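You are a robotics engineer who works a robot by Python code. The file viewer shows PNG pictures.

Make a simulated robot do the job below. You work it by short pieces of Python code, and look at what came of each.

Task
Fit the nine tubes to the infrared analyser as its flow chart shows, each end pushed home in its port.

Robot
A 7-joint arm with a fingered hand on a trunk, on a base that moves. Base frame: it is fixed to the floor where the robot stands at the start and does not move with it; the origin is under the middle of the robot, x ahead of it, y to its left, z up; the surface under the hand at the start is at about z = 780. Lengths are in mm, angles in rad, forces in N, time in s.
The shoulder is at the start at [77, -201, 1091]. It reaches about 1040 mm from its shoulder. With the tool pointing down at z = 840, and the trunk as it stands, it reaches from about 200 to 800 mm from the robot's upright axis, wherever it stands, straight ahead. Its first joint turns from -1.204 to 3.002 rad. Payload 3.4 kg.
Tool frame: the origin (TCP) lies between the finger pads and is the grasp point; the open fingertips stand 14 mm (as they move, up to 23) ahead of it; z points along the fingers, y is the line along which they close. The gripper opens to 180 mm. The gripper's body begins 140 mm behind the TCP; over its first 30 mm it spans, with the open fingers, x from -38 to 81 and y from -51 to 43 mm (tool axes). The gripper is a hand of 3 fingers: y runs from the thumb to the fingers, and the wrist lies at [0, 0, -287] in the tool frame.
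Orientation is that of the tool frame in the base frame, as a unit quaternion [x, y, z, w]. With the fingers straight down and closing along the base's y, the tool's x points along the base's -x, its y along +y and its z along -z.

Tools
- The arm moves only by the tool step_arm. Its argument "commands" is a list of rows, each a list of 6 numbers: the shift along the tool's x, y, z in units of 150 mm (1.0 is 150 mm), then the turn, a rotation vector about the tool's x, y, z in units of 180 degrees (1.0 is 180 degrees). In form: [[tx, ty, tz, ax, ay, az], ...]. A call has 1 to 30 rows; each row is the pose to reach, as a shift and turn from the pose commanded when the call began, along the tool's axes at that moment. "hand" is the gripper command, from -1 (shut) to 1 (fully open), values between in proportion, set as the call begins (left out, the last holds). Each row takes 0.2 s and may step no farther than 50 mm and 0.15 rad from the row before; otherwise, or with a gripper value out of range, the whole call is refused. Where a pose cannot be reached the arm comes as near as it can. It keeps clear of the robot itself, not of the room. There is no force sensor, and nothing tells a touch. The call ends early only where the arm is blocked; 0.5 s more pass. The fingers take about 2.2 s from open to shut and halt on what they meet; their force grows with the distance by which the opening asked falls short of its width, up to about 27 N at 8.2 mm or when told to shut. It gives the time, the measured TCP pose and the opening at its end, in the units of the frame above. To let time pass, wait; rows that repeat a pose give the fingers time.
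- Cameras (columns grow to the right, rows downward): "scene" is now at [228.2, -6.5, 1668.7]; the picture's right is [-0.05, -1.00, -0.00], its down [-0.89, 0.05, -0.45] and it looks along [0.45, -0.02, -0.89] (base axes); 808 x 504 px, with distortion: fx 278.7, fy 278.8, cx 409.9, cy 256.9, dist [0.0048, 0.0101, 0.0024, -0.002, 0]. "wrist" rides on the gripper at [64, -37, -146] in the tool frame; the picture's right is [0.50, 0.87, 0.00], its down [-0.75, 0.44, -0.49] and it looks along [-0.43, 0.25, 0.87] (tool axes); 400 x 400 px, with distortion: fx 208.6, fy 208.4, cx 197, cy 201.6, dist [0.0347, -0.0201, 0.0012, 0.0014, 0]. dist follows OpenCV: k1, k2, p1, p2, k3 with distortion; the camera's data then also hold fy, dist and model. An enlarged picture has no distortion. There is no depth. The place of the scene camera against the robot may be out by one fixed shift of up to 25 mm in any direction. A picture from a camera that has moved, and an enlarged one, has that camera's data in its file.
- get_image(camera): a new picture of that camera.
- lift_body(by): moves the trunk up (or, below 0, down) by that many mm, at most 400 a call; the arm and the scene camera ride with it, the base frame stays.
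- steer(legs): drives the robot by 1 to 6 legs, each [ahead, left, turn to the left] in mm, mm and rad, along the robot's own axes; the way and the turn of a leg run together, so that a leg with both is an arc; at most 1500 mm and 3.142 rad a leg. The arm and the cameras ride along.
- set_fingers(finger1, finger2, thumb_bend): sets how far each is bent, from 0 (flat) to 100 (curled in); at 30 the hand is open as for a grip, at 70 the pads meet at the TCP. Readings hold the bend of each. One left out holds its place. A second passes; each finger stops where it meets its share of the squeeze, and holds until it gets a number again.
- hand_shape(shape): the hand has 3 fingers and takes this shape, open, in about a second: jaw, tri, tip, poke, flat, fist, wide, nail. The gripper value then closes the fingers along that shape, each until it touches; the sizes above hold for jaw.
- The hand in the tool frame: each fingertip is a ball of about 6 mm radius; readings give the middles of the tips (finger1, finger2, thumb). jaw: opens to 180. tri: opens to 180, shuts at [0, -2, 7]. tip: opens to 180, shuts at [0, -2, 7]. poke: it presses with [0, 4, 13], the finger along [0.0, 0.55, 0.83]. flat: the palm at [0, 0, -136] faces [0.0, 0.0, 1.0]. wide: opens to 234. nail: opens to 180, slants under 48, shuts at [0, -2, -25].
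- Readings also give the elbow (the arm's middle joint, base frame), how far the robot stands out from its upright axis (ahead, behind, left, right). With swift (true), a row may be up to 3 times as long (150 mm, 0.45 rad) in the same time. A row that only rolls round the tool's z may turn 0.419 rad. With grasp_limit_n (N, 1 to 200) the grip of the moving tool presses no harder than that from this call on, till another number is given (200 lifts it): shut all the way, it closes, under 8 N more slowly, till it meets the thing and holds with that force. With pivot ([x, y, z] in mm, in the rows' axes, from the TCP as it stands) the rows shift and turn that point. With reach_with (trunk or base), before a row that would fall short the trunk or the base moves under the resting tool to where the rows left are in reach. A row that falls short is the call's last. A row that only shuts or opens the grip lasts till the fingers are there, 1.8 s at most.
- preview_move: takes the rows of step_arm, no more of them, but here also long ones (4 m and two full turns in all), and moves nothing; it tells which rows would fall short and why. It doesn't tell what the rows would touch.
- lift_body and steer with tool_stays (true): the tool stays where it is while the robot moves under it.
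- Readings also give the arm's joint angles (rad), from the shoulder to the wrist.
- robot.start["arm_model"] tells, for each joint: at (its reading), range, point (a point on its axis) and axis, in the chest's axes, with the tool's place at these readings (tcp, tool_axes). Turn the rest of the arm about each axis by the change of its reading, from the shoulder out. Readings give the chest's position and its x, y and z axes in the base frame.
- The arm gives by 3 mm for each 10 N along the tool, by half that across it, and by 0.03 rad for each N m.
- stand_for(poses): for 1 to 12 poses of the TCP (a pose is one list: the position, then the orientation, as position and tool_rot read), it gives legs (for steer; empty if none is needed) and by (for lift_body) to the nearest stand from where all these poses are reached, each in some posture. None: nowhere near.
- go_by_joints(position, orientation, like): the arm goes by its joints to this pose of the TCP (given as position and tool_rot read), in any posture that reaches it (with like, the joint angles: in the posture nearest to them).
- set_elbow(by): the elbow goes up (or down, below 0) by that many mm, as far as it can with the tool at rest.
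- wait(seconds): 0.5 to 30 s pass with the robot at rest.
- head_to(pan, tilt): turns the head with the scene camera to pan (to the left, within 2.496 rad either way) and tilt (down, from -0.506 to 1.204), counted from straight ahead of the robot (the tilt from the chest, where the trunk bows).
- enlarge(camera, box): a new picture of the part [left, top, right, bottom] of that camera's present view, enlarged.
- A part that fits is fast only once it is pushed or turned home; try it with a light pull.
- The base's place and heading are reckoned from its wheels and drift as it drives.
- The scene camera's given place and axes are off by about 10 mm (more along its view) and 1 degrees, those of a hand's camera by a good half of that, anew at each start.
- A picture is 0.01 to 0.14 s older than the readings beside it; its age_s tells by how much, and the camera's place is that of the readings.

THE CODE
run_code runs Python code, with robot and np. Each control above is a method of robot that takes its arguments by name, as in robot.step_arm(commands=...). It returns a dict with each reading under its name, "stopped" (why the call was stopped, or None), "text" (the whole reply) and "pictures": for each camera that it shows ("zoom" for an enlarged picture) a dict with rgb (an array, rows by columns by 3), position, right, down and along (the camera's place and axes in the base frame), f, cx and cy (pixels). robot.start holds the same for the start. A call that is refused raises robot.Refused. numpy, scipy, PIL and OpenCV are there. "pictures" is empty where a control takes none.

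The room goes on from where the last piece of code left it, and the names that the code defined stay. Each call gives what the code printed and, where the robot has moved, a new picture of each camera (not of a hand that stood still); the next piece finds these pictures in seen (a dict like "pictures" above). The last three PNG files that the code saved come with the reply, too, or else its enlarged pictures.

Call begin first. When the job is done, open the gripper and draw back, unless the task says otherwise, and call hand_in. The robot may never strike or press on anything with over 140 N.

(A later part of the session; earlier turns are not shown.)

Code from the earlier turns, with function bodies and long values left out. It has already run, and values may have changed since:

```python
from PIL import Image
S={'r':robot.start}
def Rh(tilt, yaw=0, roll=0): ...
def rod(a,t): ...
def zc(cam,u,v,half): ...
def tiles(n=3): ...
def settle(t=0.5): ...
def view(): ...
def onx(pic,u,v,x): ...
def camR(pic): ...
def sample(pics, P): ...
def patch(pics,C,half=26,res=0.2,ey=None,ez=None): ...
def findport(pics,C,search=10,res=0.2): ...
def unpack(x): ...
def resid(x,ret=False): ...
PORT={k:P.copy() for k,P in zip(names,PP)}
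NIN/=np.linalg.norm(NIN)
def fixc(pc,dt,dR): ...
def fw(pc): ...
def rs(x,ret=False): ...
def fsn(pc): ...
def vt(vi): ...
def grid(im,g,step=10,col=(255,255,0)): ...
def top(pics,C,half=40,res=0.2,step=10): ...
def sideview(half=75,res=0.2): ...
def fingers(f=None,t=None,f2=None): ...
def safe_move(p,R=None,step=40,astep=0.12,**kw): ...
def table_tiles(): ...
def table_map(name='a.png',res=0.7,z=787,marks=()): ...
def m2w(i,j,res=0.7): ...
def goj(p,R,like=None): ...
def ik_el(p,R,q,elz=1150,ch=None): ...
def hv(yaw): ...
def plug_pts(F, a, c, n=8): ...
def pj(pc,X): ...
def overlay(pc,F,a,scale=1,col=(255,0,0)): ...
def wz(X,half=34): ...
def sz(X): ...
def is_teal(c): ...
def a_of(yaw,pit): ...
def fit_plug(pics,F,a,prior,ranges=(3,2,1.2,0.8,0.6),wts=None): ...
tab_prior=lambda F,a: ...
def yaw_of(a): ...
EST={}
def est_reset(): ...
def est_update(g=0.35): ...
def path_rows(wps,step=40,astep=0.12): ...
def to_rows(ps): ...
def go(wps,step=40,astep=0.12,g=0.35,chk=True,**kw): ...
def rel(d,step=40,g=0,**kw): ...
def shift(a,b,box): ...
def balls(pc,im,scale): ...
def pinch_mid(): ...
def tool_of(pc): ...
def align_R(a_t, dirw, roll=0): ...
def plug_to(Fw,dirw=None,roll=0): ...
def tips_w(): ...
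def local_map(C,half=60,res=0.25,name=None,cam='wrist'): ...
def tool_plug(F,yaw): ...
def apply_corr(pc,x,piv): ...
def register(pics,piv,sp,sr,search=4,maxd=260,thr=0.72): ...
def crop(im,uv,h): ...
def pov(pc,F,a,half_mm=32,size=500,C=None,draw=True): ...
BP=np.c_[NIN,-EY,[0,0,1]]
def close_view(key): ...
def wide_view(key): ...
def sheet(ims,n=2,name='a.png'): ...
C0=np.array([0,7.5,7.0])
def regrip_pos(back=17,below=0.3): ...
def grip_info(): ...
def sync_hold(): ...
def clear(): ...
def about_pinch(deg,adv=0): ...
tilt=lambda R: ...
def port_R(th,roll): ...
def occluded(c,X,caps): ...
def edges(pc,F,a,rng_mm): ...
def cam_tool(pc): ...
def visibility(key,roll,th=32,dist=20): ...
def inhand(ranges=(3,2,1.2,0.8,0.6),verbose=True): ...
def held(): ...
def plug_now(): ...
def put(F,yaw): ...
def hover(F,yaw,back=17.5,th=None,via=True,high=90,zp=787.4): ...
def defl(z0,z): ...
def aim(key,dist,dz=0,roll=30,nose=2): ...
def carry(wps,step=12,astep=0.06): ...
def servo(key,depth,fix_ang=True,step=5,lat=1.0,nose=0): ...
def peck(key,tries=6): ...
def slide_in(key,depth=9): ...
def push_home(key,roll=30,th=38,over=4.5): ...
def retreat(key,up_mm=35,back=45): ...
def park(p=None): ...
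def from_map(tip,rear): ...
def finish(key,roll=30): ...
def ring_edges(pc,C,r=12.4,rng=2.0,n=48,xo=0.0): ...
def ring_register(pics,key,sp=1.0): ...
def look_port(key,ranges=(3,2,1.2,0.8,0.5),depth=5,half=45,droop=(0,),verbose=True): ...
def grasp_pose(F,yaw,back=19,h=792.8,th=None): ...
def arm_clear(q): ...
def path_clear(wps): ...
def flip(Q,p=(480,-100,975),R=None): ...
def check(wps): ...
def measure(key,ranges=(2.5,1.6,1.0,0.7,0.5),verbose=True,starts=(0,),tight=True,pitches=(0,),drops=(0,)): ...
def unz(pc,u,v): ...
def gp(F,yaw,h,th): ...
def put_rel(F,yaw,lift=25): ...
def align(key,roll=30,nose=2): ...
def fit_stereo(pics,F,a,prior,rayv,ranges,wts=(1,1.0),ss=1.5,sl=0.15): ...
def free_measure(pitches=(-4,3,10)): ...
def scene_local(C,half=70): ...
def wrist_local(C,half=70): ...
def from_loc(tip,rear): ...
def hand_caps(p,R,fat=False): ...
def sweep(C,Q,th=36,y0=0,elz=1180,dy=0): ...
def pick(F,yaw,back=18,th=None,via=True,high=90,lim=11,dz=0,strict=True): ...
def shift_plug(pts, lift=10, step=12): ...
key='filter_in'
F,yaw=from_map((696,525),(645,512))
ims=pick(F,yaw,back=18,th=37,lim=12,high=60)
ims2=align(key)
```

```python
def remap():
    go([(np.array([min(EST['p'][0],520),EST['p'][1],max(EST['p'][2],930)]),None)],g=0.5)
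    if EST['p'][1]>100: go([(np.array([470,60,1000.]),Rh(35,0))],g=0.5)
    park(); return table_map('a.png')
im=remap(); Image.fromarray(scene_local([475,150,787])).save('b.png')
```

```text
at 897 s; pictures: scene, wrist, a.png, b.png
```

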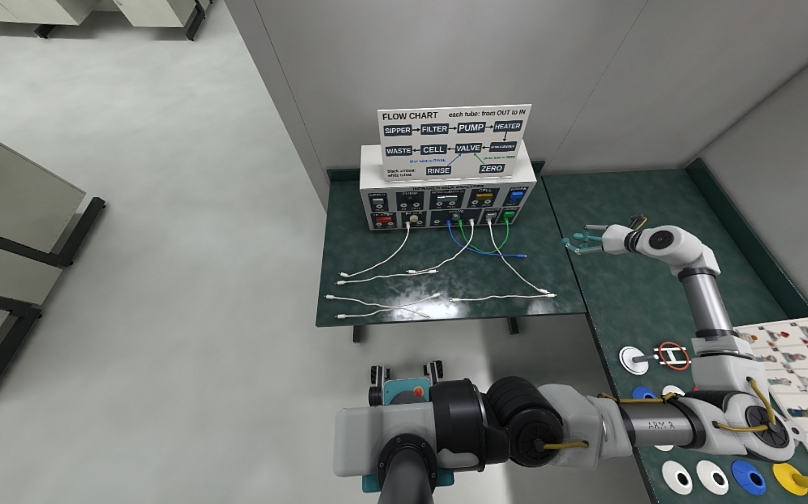

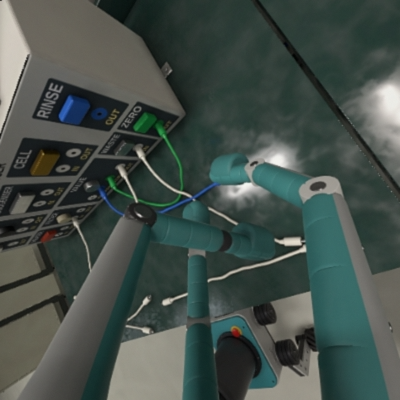

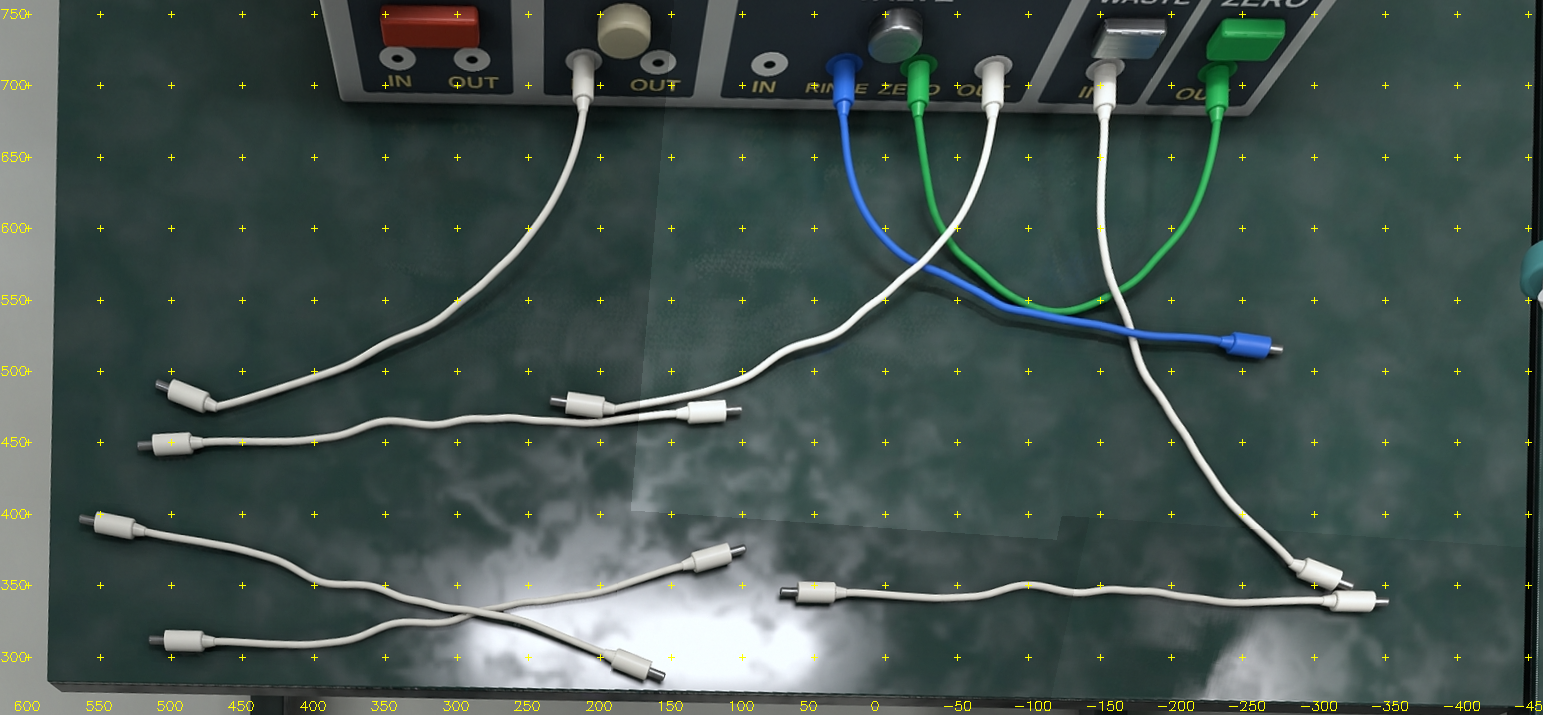

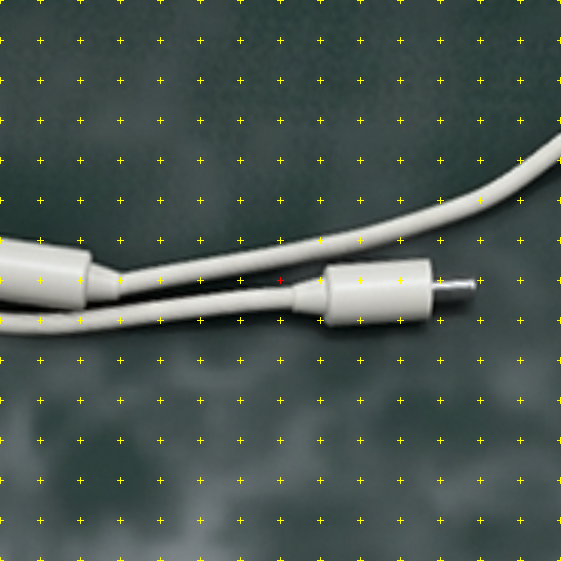

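```python
F,yaw=from_loc((476,286),(327,295)); print(F,yaw)
go([(np.array([470,60,950.]),Rh(30,-50))],g=0.5)
ims=pick(F,yaw,back=9,th=24,lim=9,dz=4.2,strict=False,high=60)
shift_plug([(425,117,-98)],lift=8)
im=wrist_local([425,125]); sheet(ims,3); Image.fromarray(im).save('b.png')
```

```text
[472.83 112.14 787.4 ] -86.543380827958
plug [472.72 111.3  788.86] yaw -87.2 pitch 1.8 [(53, 54)] moved [-0.11 -0.84  1.46]
at table: shift [ 0.61  0.35 -0.15] [(58, 61)] z meas/cmd 803.0/802.4 finger defl [-0.04 -0.05] [0.01 0.04]
inhand F [ 0.18  0.23 15.75] a [-0.01 -0.93  0.37] tilt 21.7 back 7.9 off [-0.65 -2.11 -5.32] [(26, 34)] [[8.2, 6.0, 7.6], [-9.0, 5.0, 7.4]]
Traceback (most recent call last):
  File "code108", line 3, in <module>
    ims=pick(F,yaw,back=9,th=24,lim=9,dz=4.2,strict=False,high=60)
  File "code103", line 23, in pick
    if not held() or HOLD['q']<(30 if strict else 15): sheet(ims,3); raise RuntimeError('not held')
                                                                     ^^^^^^^^^^^^^^^^^^^^^^^^^^^^^^
RuntimeError: not held
at 911 s; pictures: scene, wrist, a.png
```

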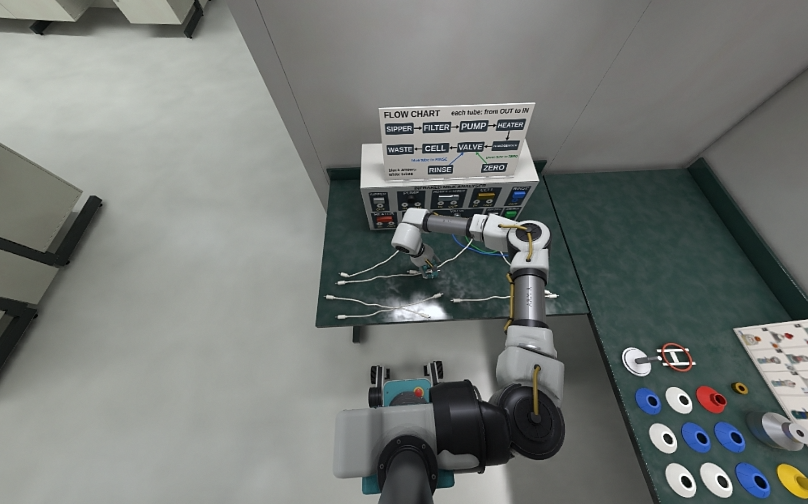

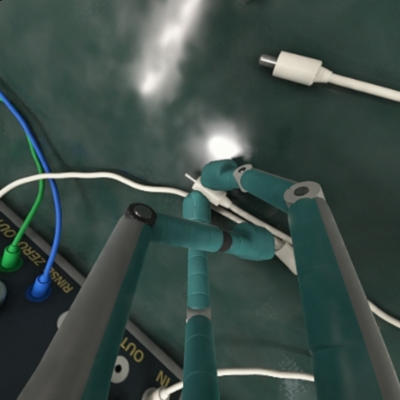

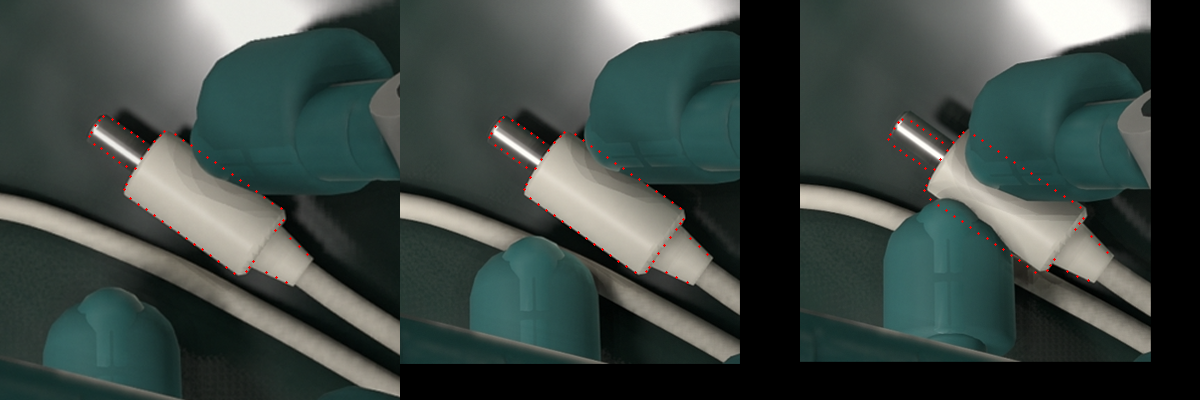

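```python
rel([0,0,-6],step=3)
shift_plug([(425,117,-98)],lift=1,step=6)
im=wrist_local([425,125]); Image.fromarray(im).save('b.png')
```

```text
held False
at 917 s; pictures: scene, wrist, b.png
```

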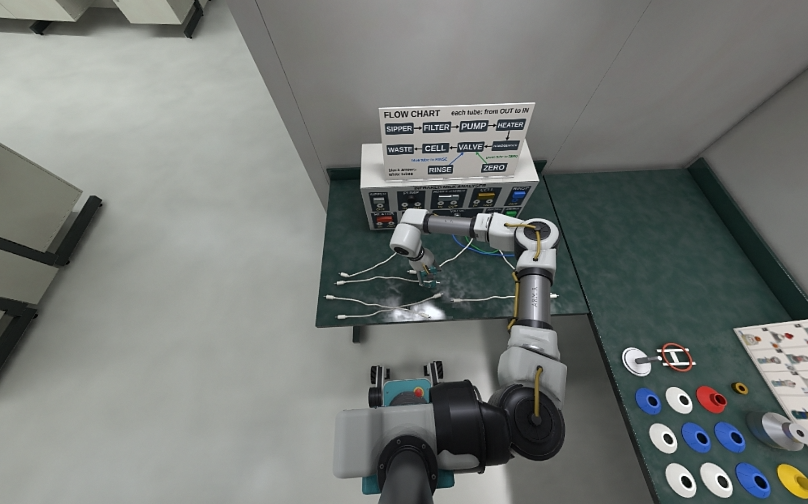

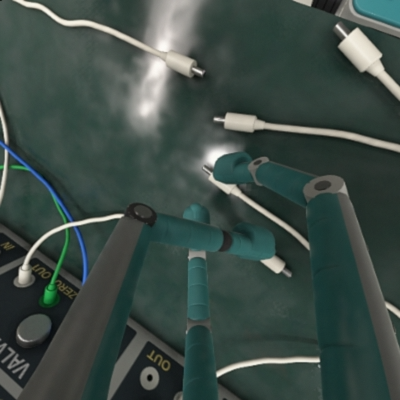

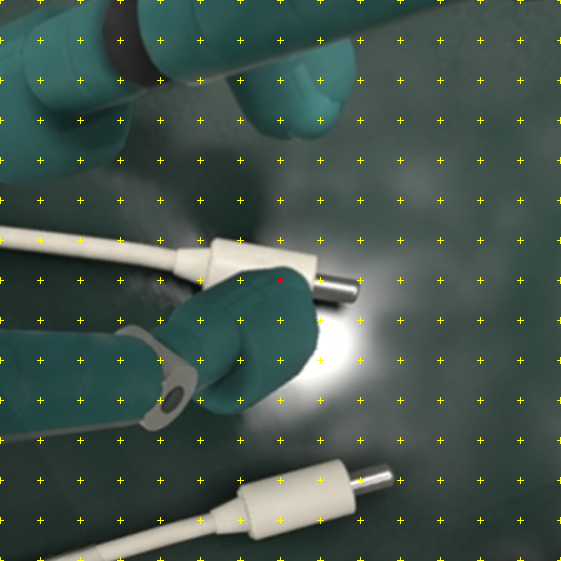

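```python
key='filter_out'
F,yaw=from_loc((359,291),(209,266)); print(F,yaw)
ims=pick(F,yaw,back=19,th=37,lim=12,via=False)
carry([plug_to([430,135,885],hv(-95)),plug_to([520,150,890],hv(-65)),plug_to([600,155,865],hv(-20),15),aim(key,45,5)])
ims2=align(key)
sheet([np.hstack(ims[1:3])]+ims2,1)
```

```text
[424.14 116.6  787.4 ] -99.46232220802563
plug [423.23 116.95 787.13] yaw -100.7 pitch 1.9 [(49, 50)] moved [-0.91  0.35 -0.27]
at table: shift [-0.03  0.34 -0.26] [(57, 62)] z meas/cmd 799.3/798.9 finger defl [-7.21  0.88] [-2.   -1.64]
at table: shift [-0.03  0.34 -0.26] [(57, 62)] z meas/cmd 799.2/799.4 finger defl [0.02 0.06] [ 0.01 -0.01]
inhand F [ 0.77 -7.61 19.92] a [ 0.   -0.82  0.57] tilt 34.8 back 17.9 off [-0.17 -1.2  -1.73] [(50, 51)] [[11.1, 5.9, 8.0], [-10.0, 5.8, 8.0]]
tip [-20.59  -2.14   2.26] ang [-3.75  8.  ] [(51, 53), (44, 47)] tilt 37/28 back 18.0 s 0.4 off [-0.17 -1.38 -2.63] | 2 ports  | 10 ports
tip [-8.75 -1.27  1.6 ] ang [-5.18  7.1 ] [(51, 52), (33, 39)] tilt 32/23 back 17.4 s 1.3 off [-0.22 -1.26 -3.01] | ring 72  | 9 ports
at 947 s; pictures: scene, wrist, a.png
```

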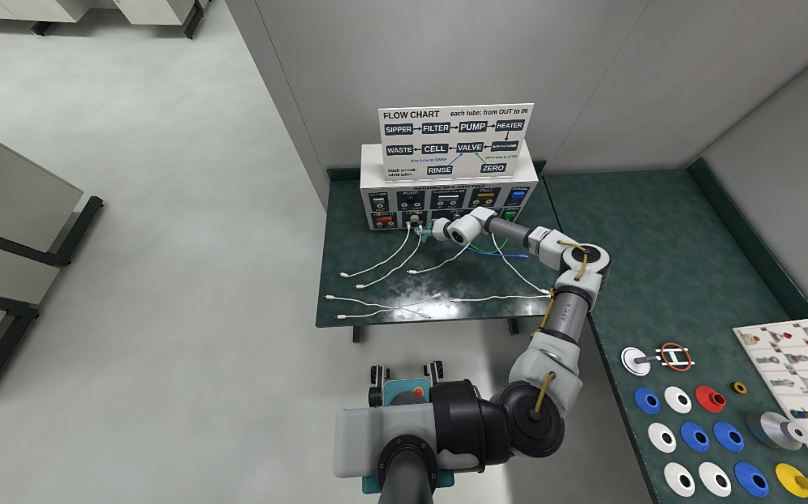

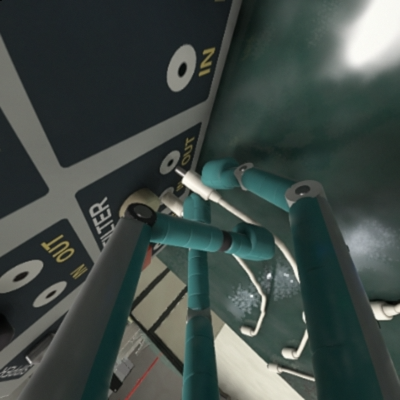

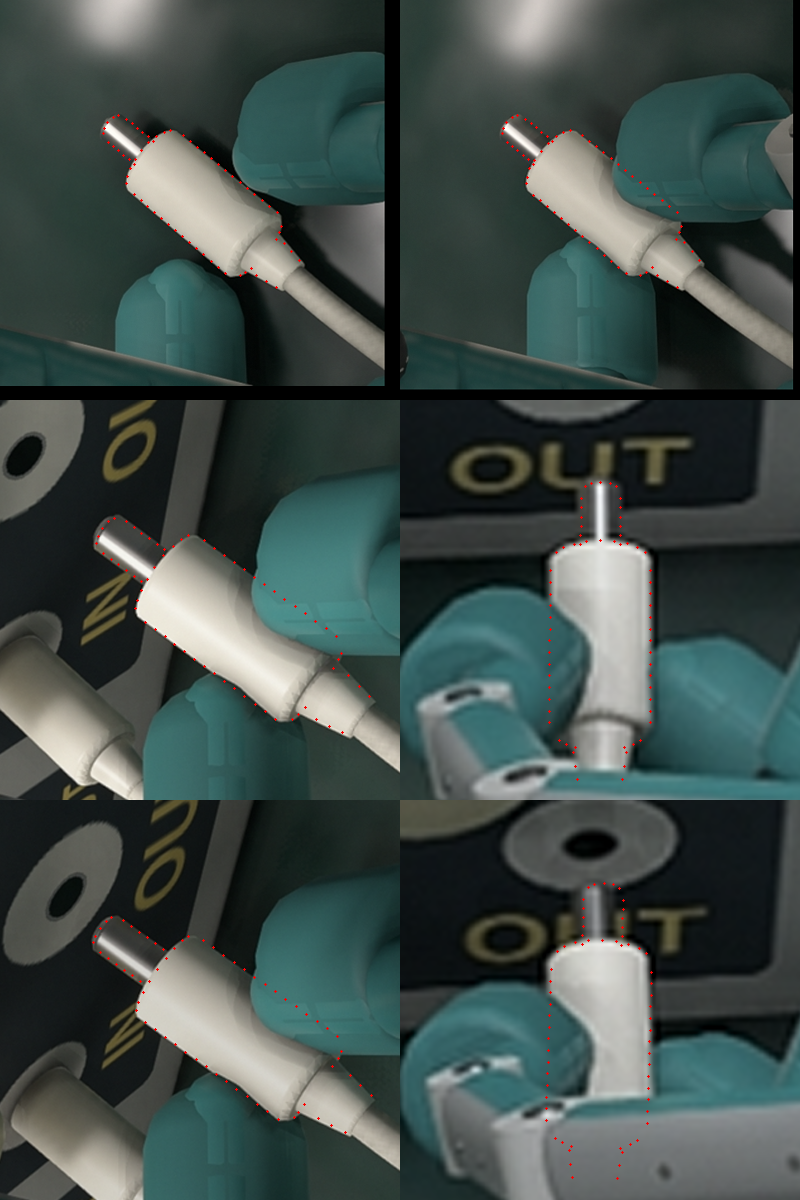

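```python
finish(key)
```

```text
tip [-2.84  1.79 -0.28] ang [-3.33  5.41] [(49, 51), (34, 38)] tilt 32/25 back 17.7 s 1.2 off [-0.2  -1.31 -2.78] | ring 67  | 9 ports 
tip [-3.47  0.34 -0.38] ang [-2.52  4.71] [(51, 52), (30, 37)] tilt 32/26 back 17.8 s 0.8 off [-0.13 -1.41 -2.87] | ring 66  | 9 ports 
tip [-2.8  -0.24  0.03] ang [-3.02  5.19] [(49, 50), (33, 39)] tilt 32/26 back 17.7 s 0.7 off [-0.15 -1.4  -2.94] | ring 66  | 9 ports 
tip [ 0.48 -1.46  0.3 ] ang [-3.82  6.02] [(44, 45), (26, 33)] tilt 32/24 back 17.7 s 0.6 off [-0.14 -1.39 -3.06] | ring 66  | 8 ports 
ENTERED
gap 3.69 F off [ 0.15 -0.7 ] ang [-2.12  6.08] [(36, 37), (23, 23)] | ring 59 [0.3  0.44 1.18] | 8 ports rms 0.03 
   back 17.8 off [ 0.13 -1.72 -3.65] [[9.9, 6.8, 7.9], [-9.4, 6.9, 7.6]]
gap 3.99 F off [ 0.37 -0.8 ] ang [-1.23  5.04] [(47, 47), (28, 29)] | ring 59 [-0.42  0.39 -0.89] | 8 ports rms 0.03 
gap 3.89 F off [ 0.31 -0.73] ang [-2.25  5.66] [(48, 49), (50, 51)] | ring 58 [ 0.32 -0.25  1.66] | 8 ports rms 0.03 
regrip corr [ 0.3   0.48 -0.24]
gap 0.00 F off [-0.09 -0.09] ang [-0.6  2.5] [(35, 35), (36, 39)] | ring 57 [-0.07 -0.31 -0.08] | 8 ports rms 0.03 
   back 18.7 off [0.16 0.45 0.63] [[10.7, 3.5, 8.4], [-10.1, 2.3, 9.0]]
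gap 0.06 F off [ 0.01 -0.  ] ang [-0.24  0.2 ] [(30, 31), (29, 33)] | ring 57 [ 0.53 -0.27 -0.65] | 8 ports rms 0.03 
   back 17.6 off [-0.24  0.73  0.94] [[9.9, 4.5, 8.8], [-10.6, 3.8, 9.6]]
   arm give [-2.25 -0.94  0.31]
gap 0.03 F off [0.01 0.02] ang [-0.03  0.16] [(37, 38), (40, 40)] | ring 57 [0.29 0.3  0.71] | 8 ports rms 0.03 
LATCHED
at 969 s; pictures: scene, wrist, a.png
```

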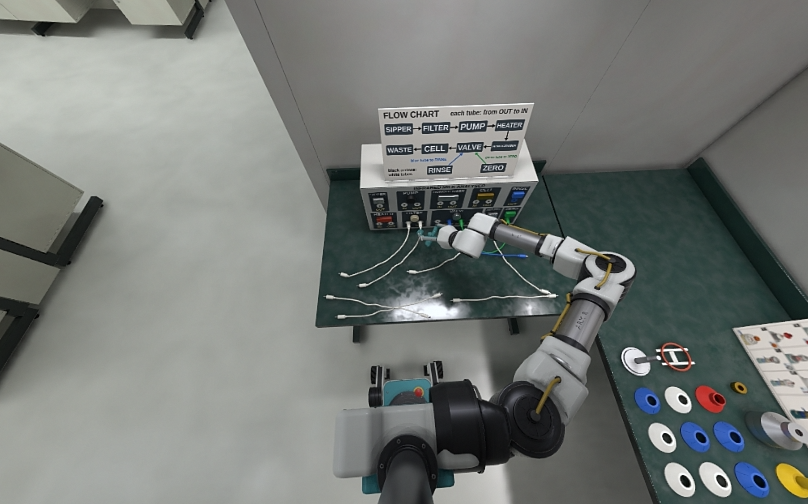

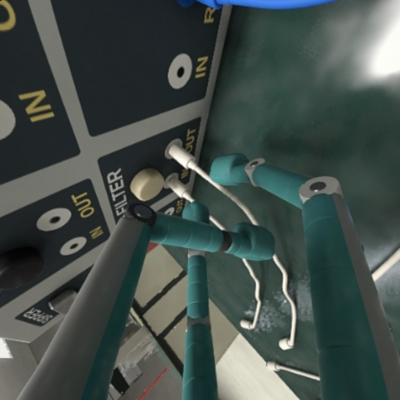

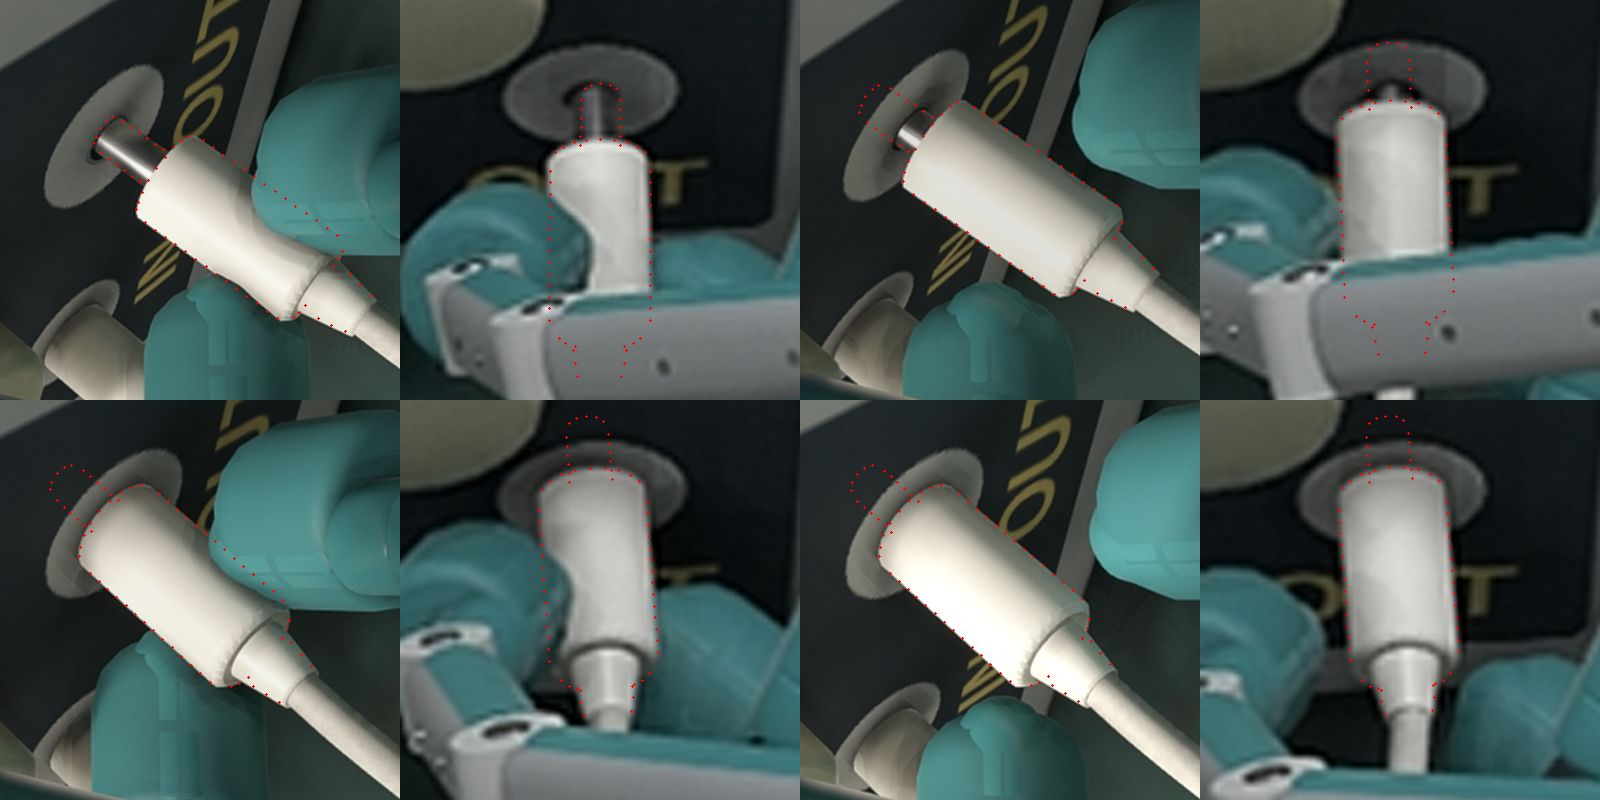

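```python
im=remap()
fingers(67)
def nb_clear(key,roll,th=31,back=20,dy=-50):
    R=port_R(th,roll); p=PORT[key]-NIN*back-R@C0; caps=hand_caps(p,R,True)[:8]
    nb=PORT[key]+BP[:,1]*dy; s=np.arange(0,110,2.); X=nb-s[:,None]*NIN-np.c_[0*s,0*s,np.maximum(0,s-34)**2/400]; rr=np.where(s<26,7,2.7); best=1e9
    for a,b,r in caps:
        for t in np.linspace(0,1,8): best=min(best,(np.linalg.norm(X-(a+t*(b-a)),axis=1)-rr-r).min())
    return round(best,1)
for k in ('valve_in','homog_out','homog_in','pump_in','cell_in'):
    print(k,[(roll,visibility(k,roll),nb_clear(k,roll)) for roll in (5,10,15,20,25,30,45)])
fingers(63)
```

```text
valve_in [(5, '0/0', np.float64(5.7)), (10, '17/19', np.float64(3.2)), (15, '34/40', np.float64(1.3)), (20, '34/40', np.float64(-1.6)), (25, '33/39', np.float64(-3.9)), (30, '32/38', np.float64(-7.4)), (45, '30/33', np.float64(-6.3))]
homog_out [(5, '6/7', np.float64(5.7)), (10, '33/34', np.float64(3.2)), (15, '34/35', np.float64(1.3)), (20, '33/34', np.float64(-1.6)), (25, '31/33', np.float64(-3.9)), (30, '30/32', np.float64(-7.4)), (45, '27/34', np.float64(-6.3))]
homog_in [(5, '0/0', np.float64(5.7)), (10, '18/19', np.float64(3.2)), (15, '33/34', np.float64(1.3)), (20, '33/33', np.float64(-1.6)), (25, '32/33', np.float64(-3.9)), (30, '31/33', np.float64(-7.4)), (45, '29/34', np.float64(-6.3))]
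pump_in [(5, '0/0', np.float64(5.7)), (10, '0/0', np.float64(3.2)), (15, '0/2', np.float64(1.3)), (20, '26/27', np.float64(-1.6)), (25, '33/33', np.float64(-3.9)), (30, '33/33', np.float64(-7.4)), (45, '30/31', np.float64(-6.3))]
cell_in [(5, '34/36', np.float64(5.7)), (10, '34/36', np.float64(3.2)), (15, '33/36', np.float64(1.3)), (20, '31/34', np.float64(-1.6)), (25, '30/33', np.float64(-3.9)), (30, '30/32', np.float64(-7.4)), (45, '26/34', np.float64(-6.3))]
at 977 s; pictures: scene, wrist, a.png
```

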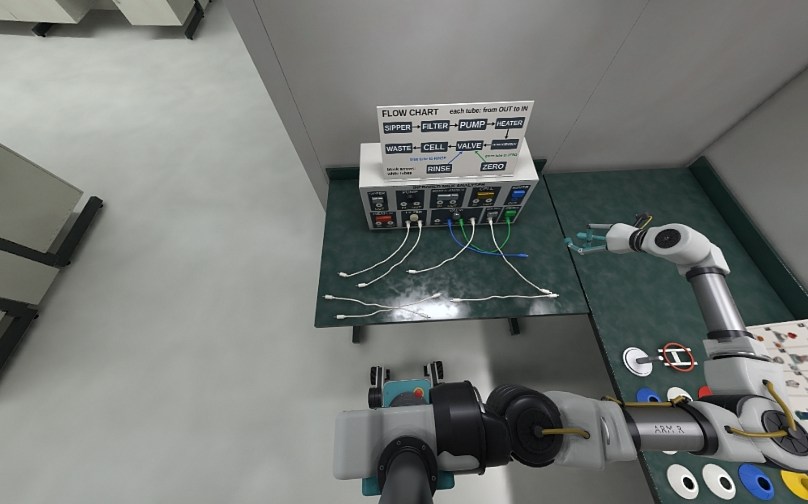

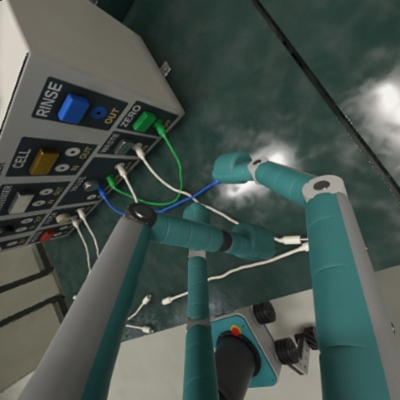

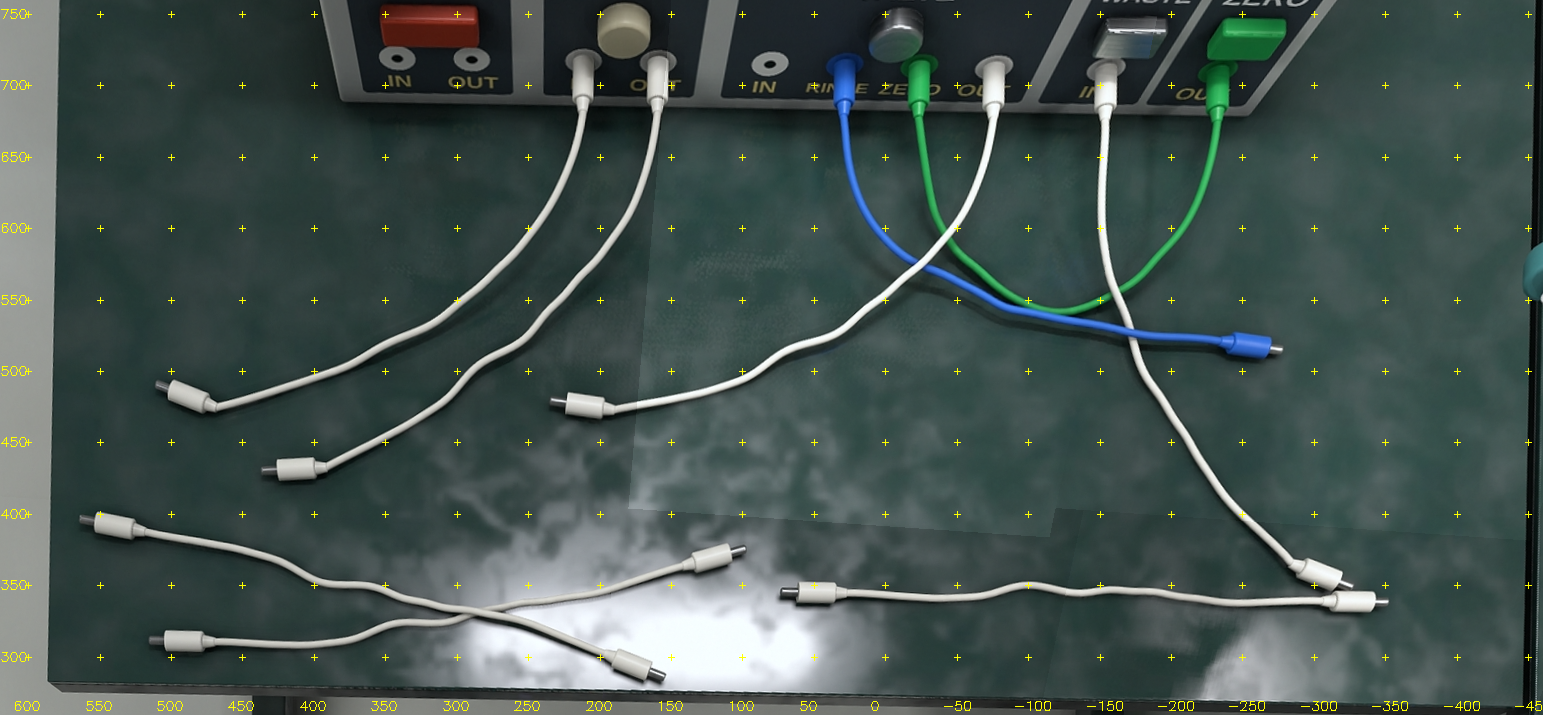

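```python
key='valve_in'
F,yaw=from_map((780,593),(835,593)); print(F,yaw)
go([(np.array([420,0,950.]),Rh(36,50))],g=0.5)
ims=pick(F,yaw,back=19,th=37,lim=12,high=60)
carry([plug_to([380,150,840],hv(85)),plug_to([500,150,865],hv(55)),plug_to([600,105,860],hv(20),10),aim(key,45,5,roll=15)])
ims2=align(key,15)
sheet([np.hstack(ims[1:3])]+ims2,1)
```

```text
[344.9   62.25 787.4 ] 90.0
plug [346.51  60.95 786.69] yaw 87.2 pitch 3.1 [(56, 58)] moved [ 1.61 -1.3  -0.71]
at table: shift [-0.21  0.29 -0.22] [(63, 63)] z meas/cmd 798.3/798.9 finger defl [0.24 1.27] [-0.62 -3.28]
at table: shift [-0.21  0.29 -0.22] [(63, 63)] z meas/cmd 800.2/799.4 finger defl [0.01 0.05] [ 0.01 -0.05]
inhand F [-0.38 -8.13 20.8 ] a [-0.03 -0.83  0.55] tilt 33.6 back 18.3 off [-0.43 -1.29 -1.95] [(50, 50)] [[10.2, 5.2, 8.6], [-10.9, 6.5, 8.8]]
tip [-21.08   0.95   1.11] ang [1.13 6.01] [(47, 47), (41, 51)] tilt 36/30 back 18.1 s 1.3 off [-0.48 -1.33 -2.33] | 1 ports  | 10 ports
tip [-8.67  0.4   0.62] ang [-0.96  5.05] [(53, 53), (36, 40)] tilt 33/28 back 18.1 s 1.0 off [-0.22 -1.65 -3.17] | ring 72  | 8 ports
at 1009 s; pictures: scene, wrist, a.png
```

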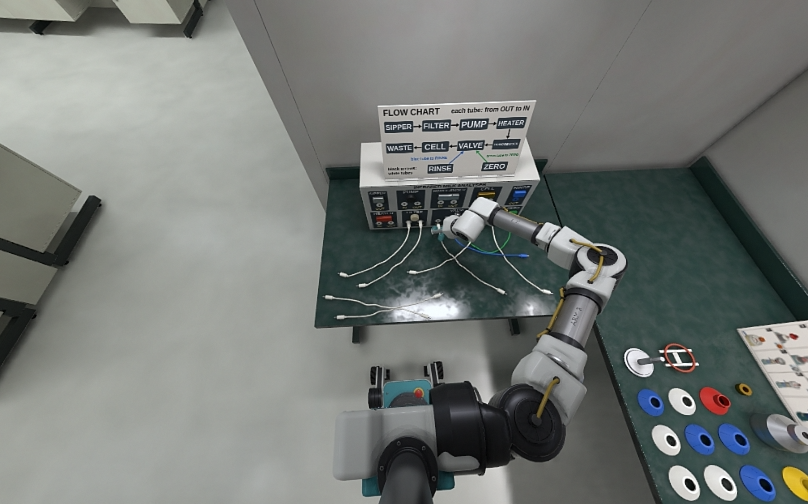

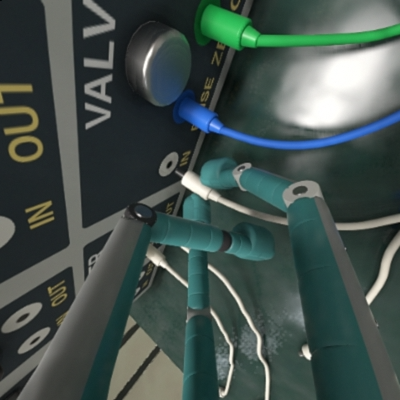

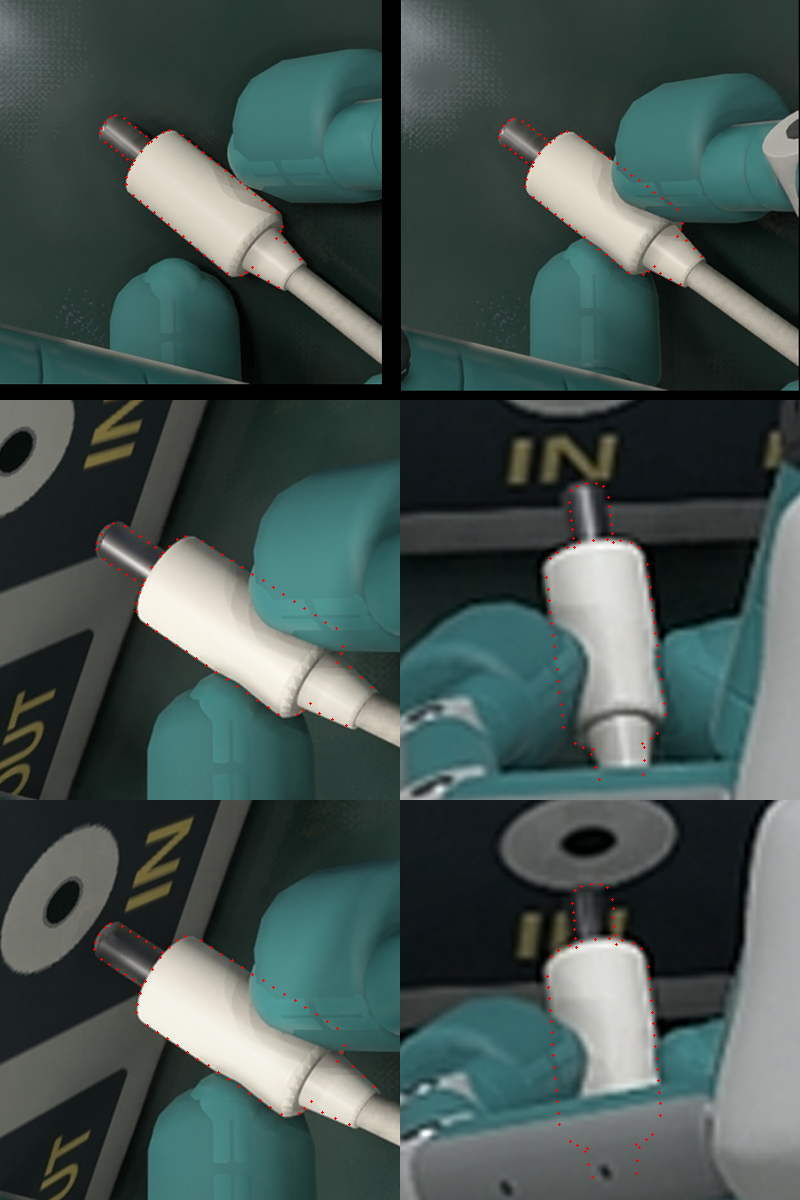

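```python
def finish(key,roll=30,th=38):
    ims=peck(key,5)[-2:]; ims+=slide_in(key)
    if S['m']['gap']>7.5 or S['m']['qq'][0][0]<25: sheet(ims); raise RuntimeError('not in far enough')
    i2,ok=push_home(key,roll,th); ims+=i2
    sheet([ims[1],ims[3],ims[-2],ims[-1]])
    if not ok: raise RuntimeError('not latched')
    retreat(key)
finish(key,13,35)
```

```text
tip [-3.07  0.42  0.07] ang [0.08 3.55] [(53, 53), (32, 39)] tilt 33/29 back 18.4 s 0.2 off [-0.13 -1.9  -3.4 ] | ring 66  | 8 ports 
tip [ 0.89 -0.43  1.28] ang [-0.96  4.84] [(46, 46), (23, 31)] tilt 33/28 back 18.2 s 0.3 off [-0.07 -1.92 -3.63] | ring 66  | 7 ports 
ENTERED
gap 1.57 F off [ 0.   -0.07] ang [0.73 2.15] [(37, 37), (21, 21)] | ring 58 [-0.32 -1.23 -1.42] | 7 ports rms 0.03 
   back 18.3 off [-0.28 -1.84 -3.12] [[10.2, 5.2, 8.6], [-10.7, 6.5, 9.2]]
gap 2.50 F off [-0.13 -0.52] ang [2.16 3.83] [(48, 48), (25, 25)] | ring 58 [-0.3  -1.26 -1.41] | 7 ports rms 0.03 
gap 2.46 F off [-0.19 -0.42] ang [1.63 4.37] [(47, 47), (37, 37)] | ring 58 [ 0.15 -0.93  0.01] | 7 ports rms 0.03 
regrip corr [ 0.08  0.12 -0.58]
gap 0.02 F off [-0.27 -0.1 ] ang [1.91 2.73] [(35, 35), (36, 36)] | ring 58 [ 0.19 -0.99  0.01] | 7 ports rms 0.03 
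   back 18.6 off [ 0.35 -0.03 -0.02] [[11.5, 4.4, 9.4], [-10.4, 3.5, 9.2]]
gap 0.05 F off [-0.06  0.15] ang [-0.42  0.63] [(30, 30), (20, 20)] | ring 58 [ 1.13 -0.43 -1.13] | 7 ports rms 0.03 
   back 18.1 off [-0.14  0.39  0.59] [[10.6, 6.4, 10.0], [-11.6, 5.5, 8.3]]
   arm give [-2.44 -0.79  1.81]
gap 0.11 F off [-0.04  0.15] ang [0.06 0.12] [(39, 39), (37, 38)] | ring 58 [-1.42  0.39 -0.49] | 7 ports rms 0.03 
LATCHED
at 1028 s; pictures: scene, wrist, a.png
```

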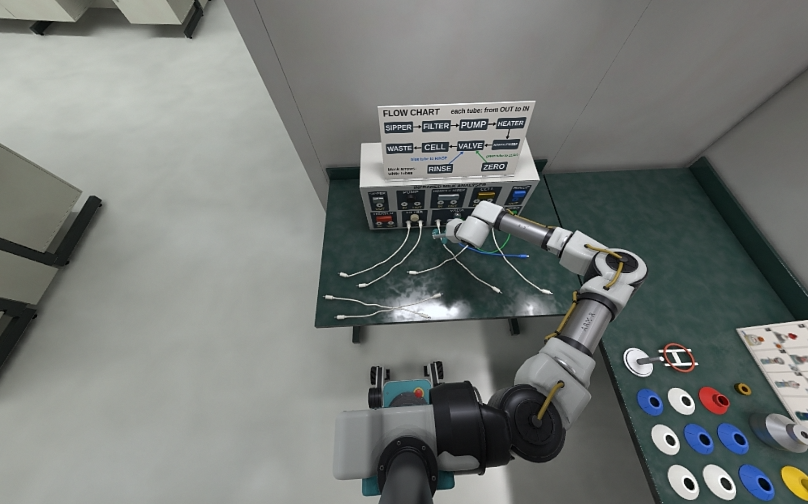

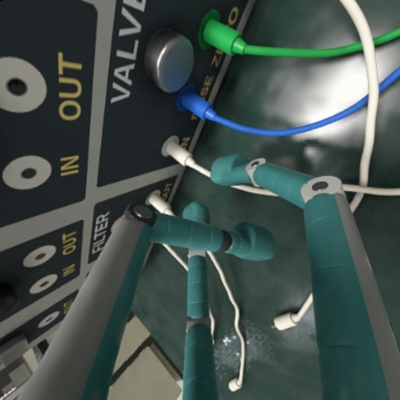

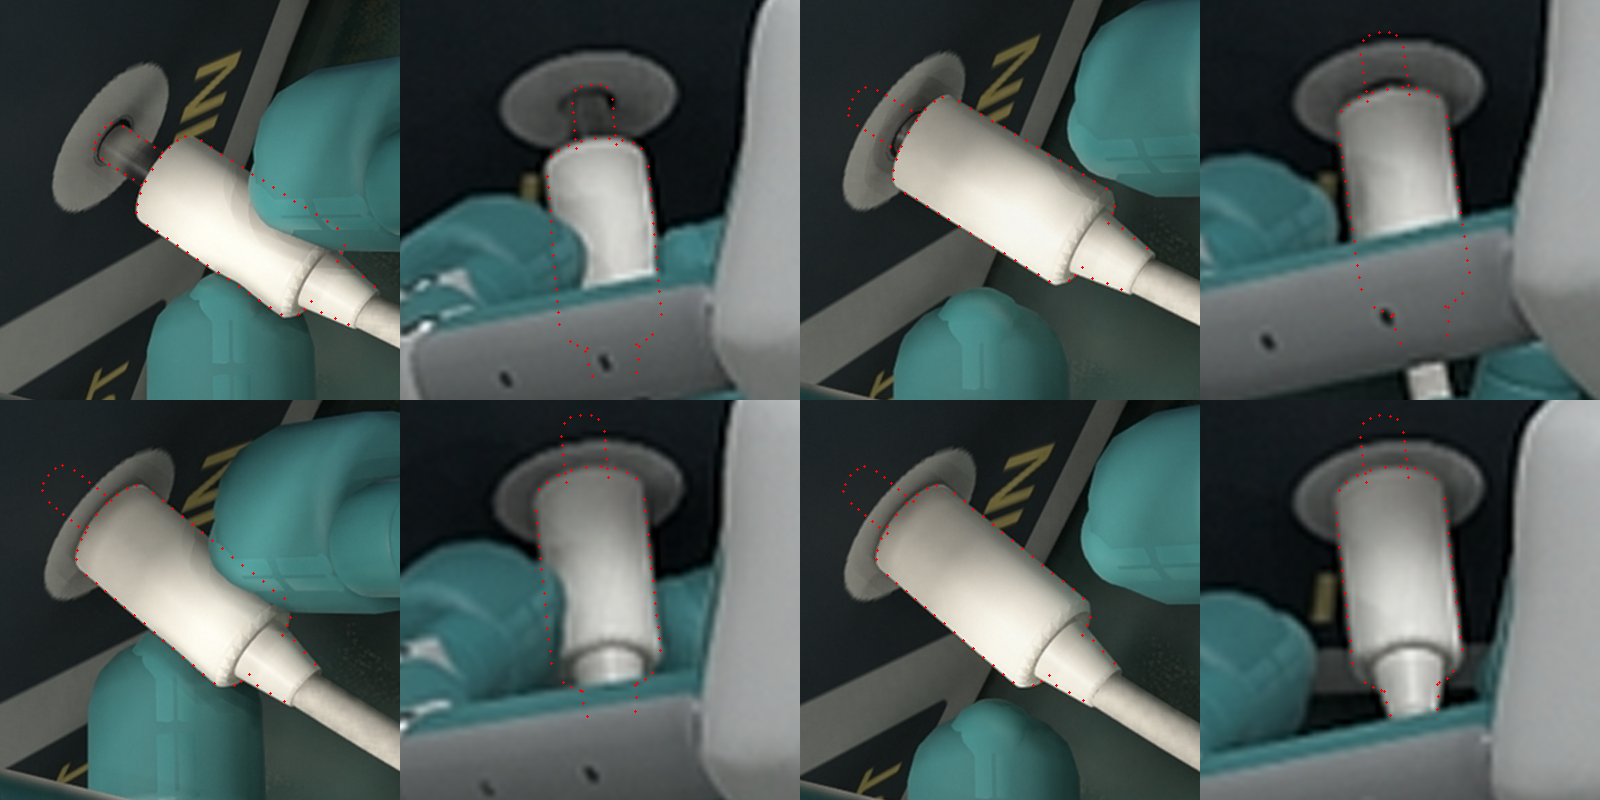

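```python
im=remap()
```

```text
at 1033 s; pictures: scene, wrist, a.png
```

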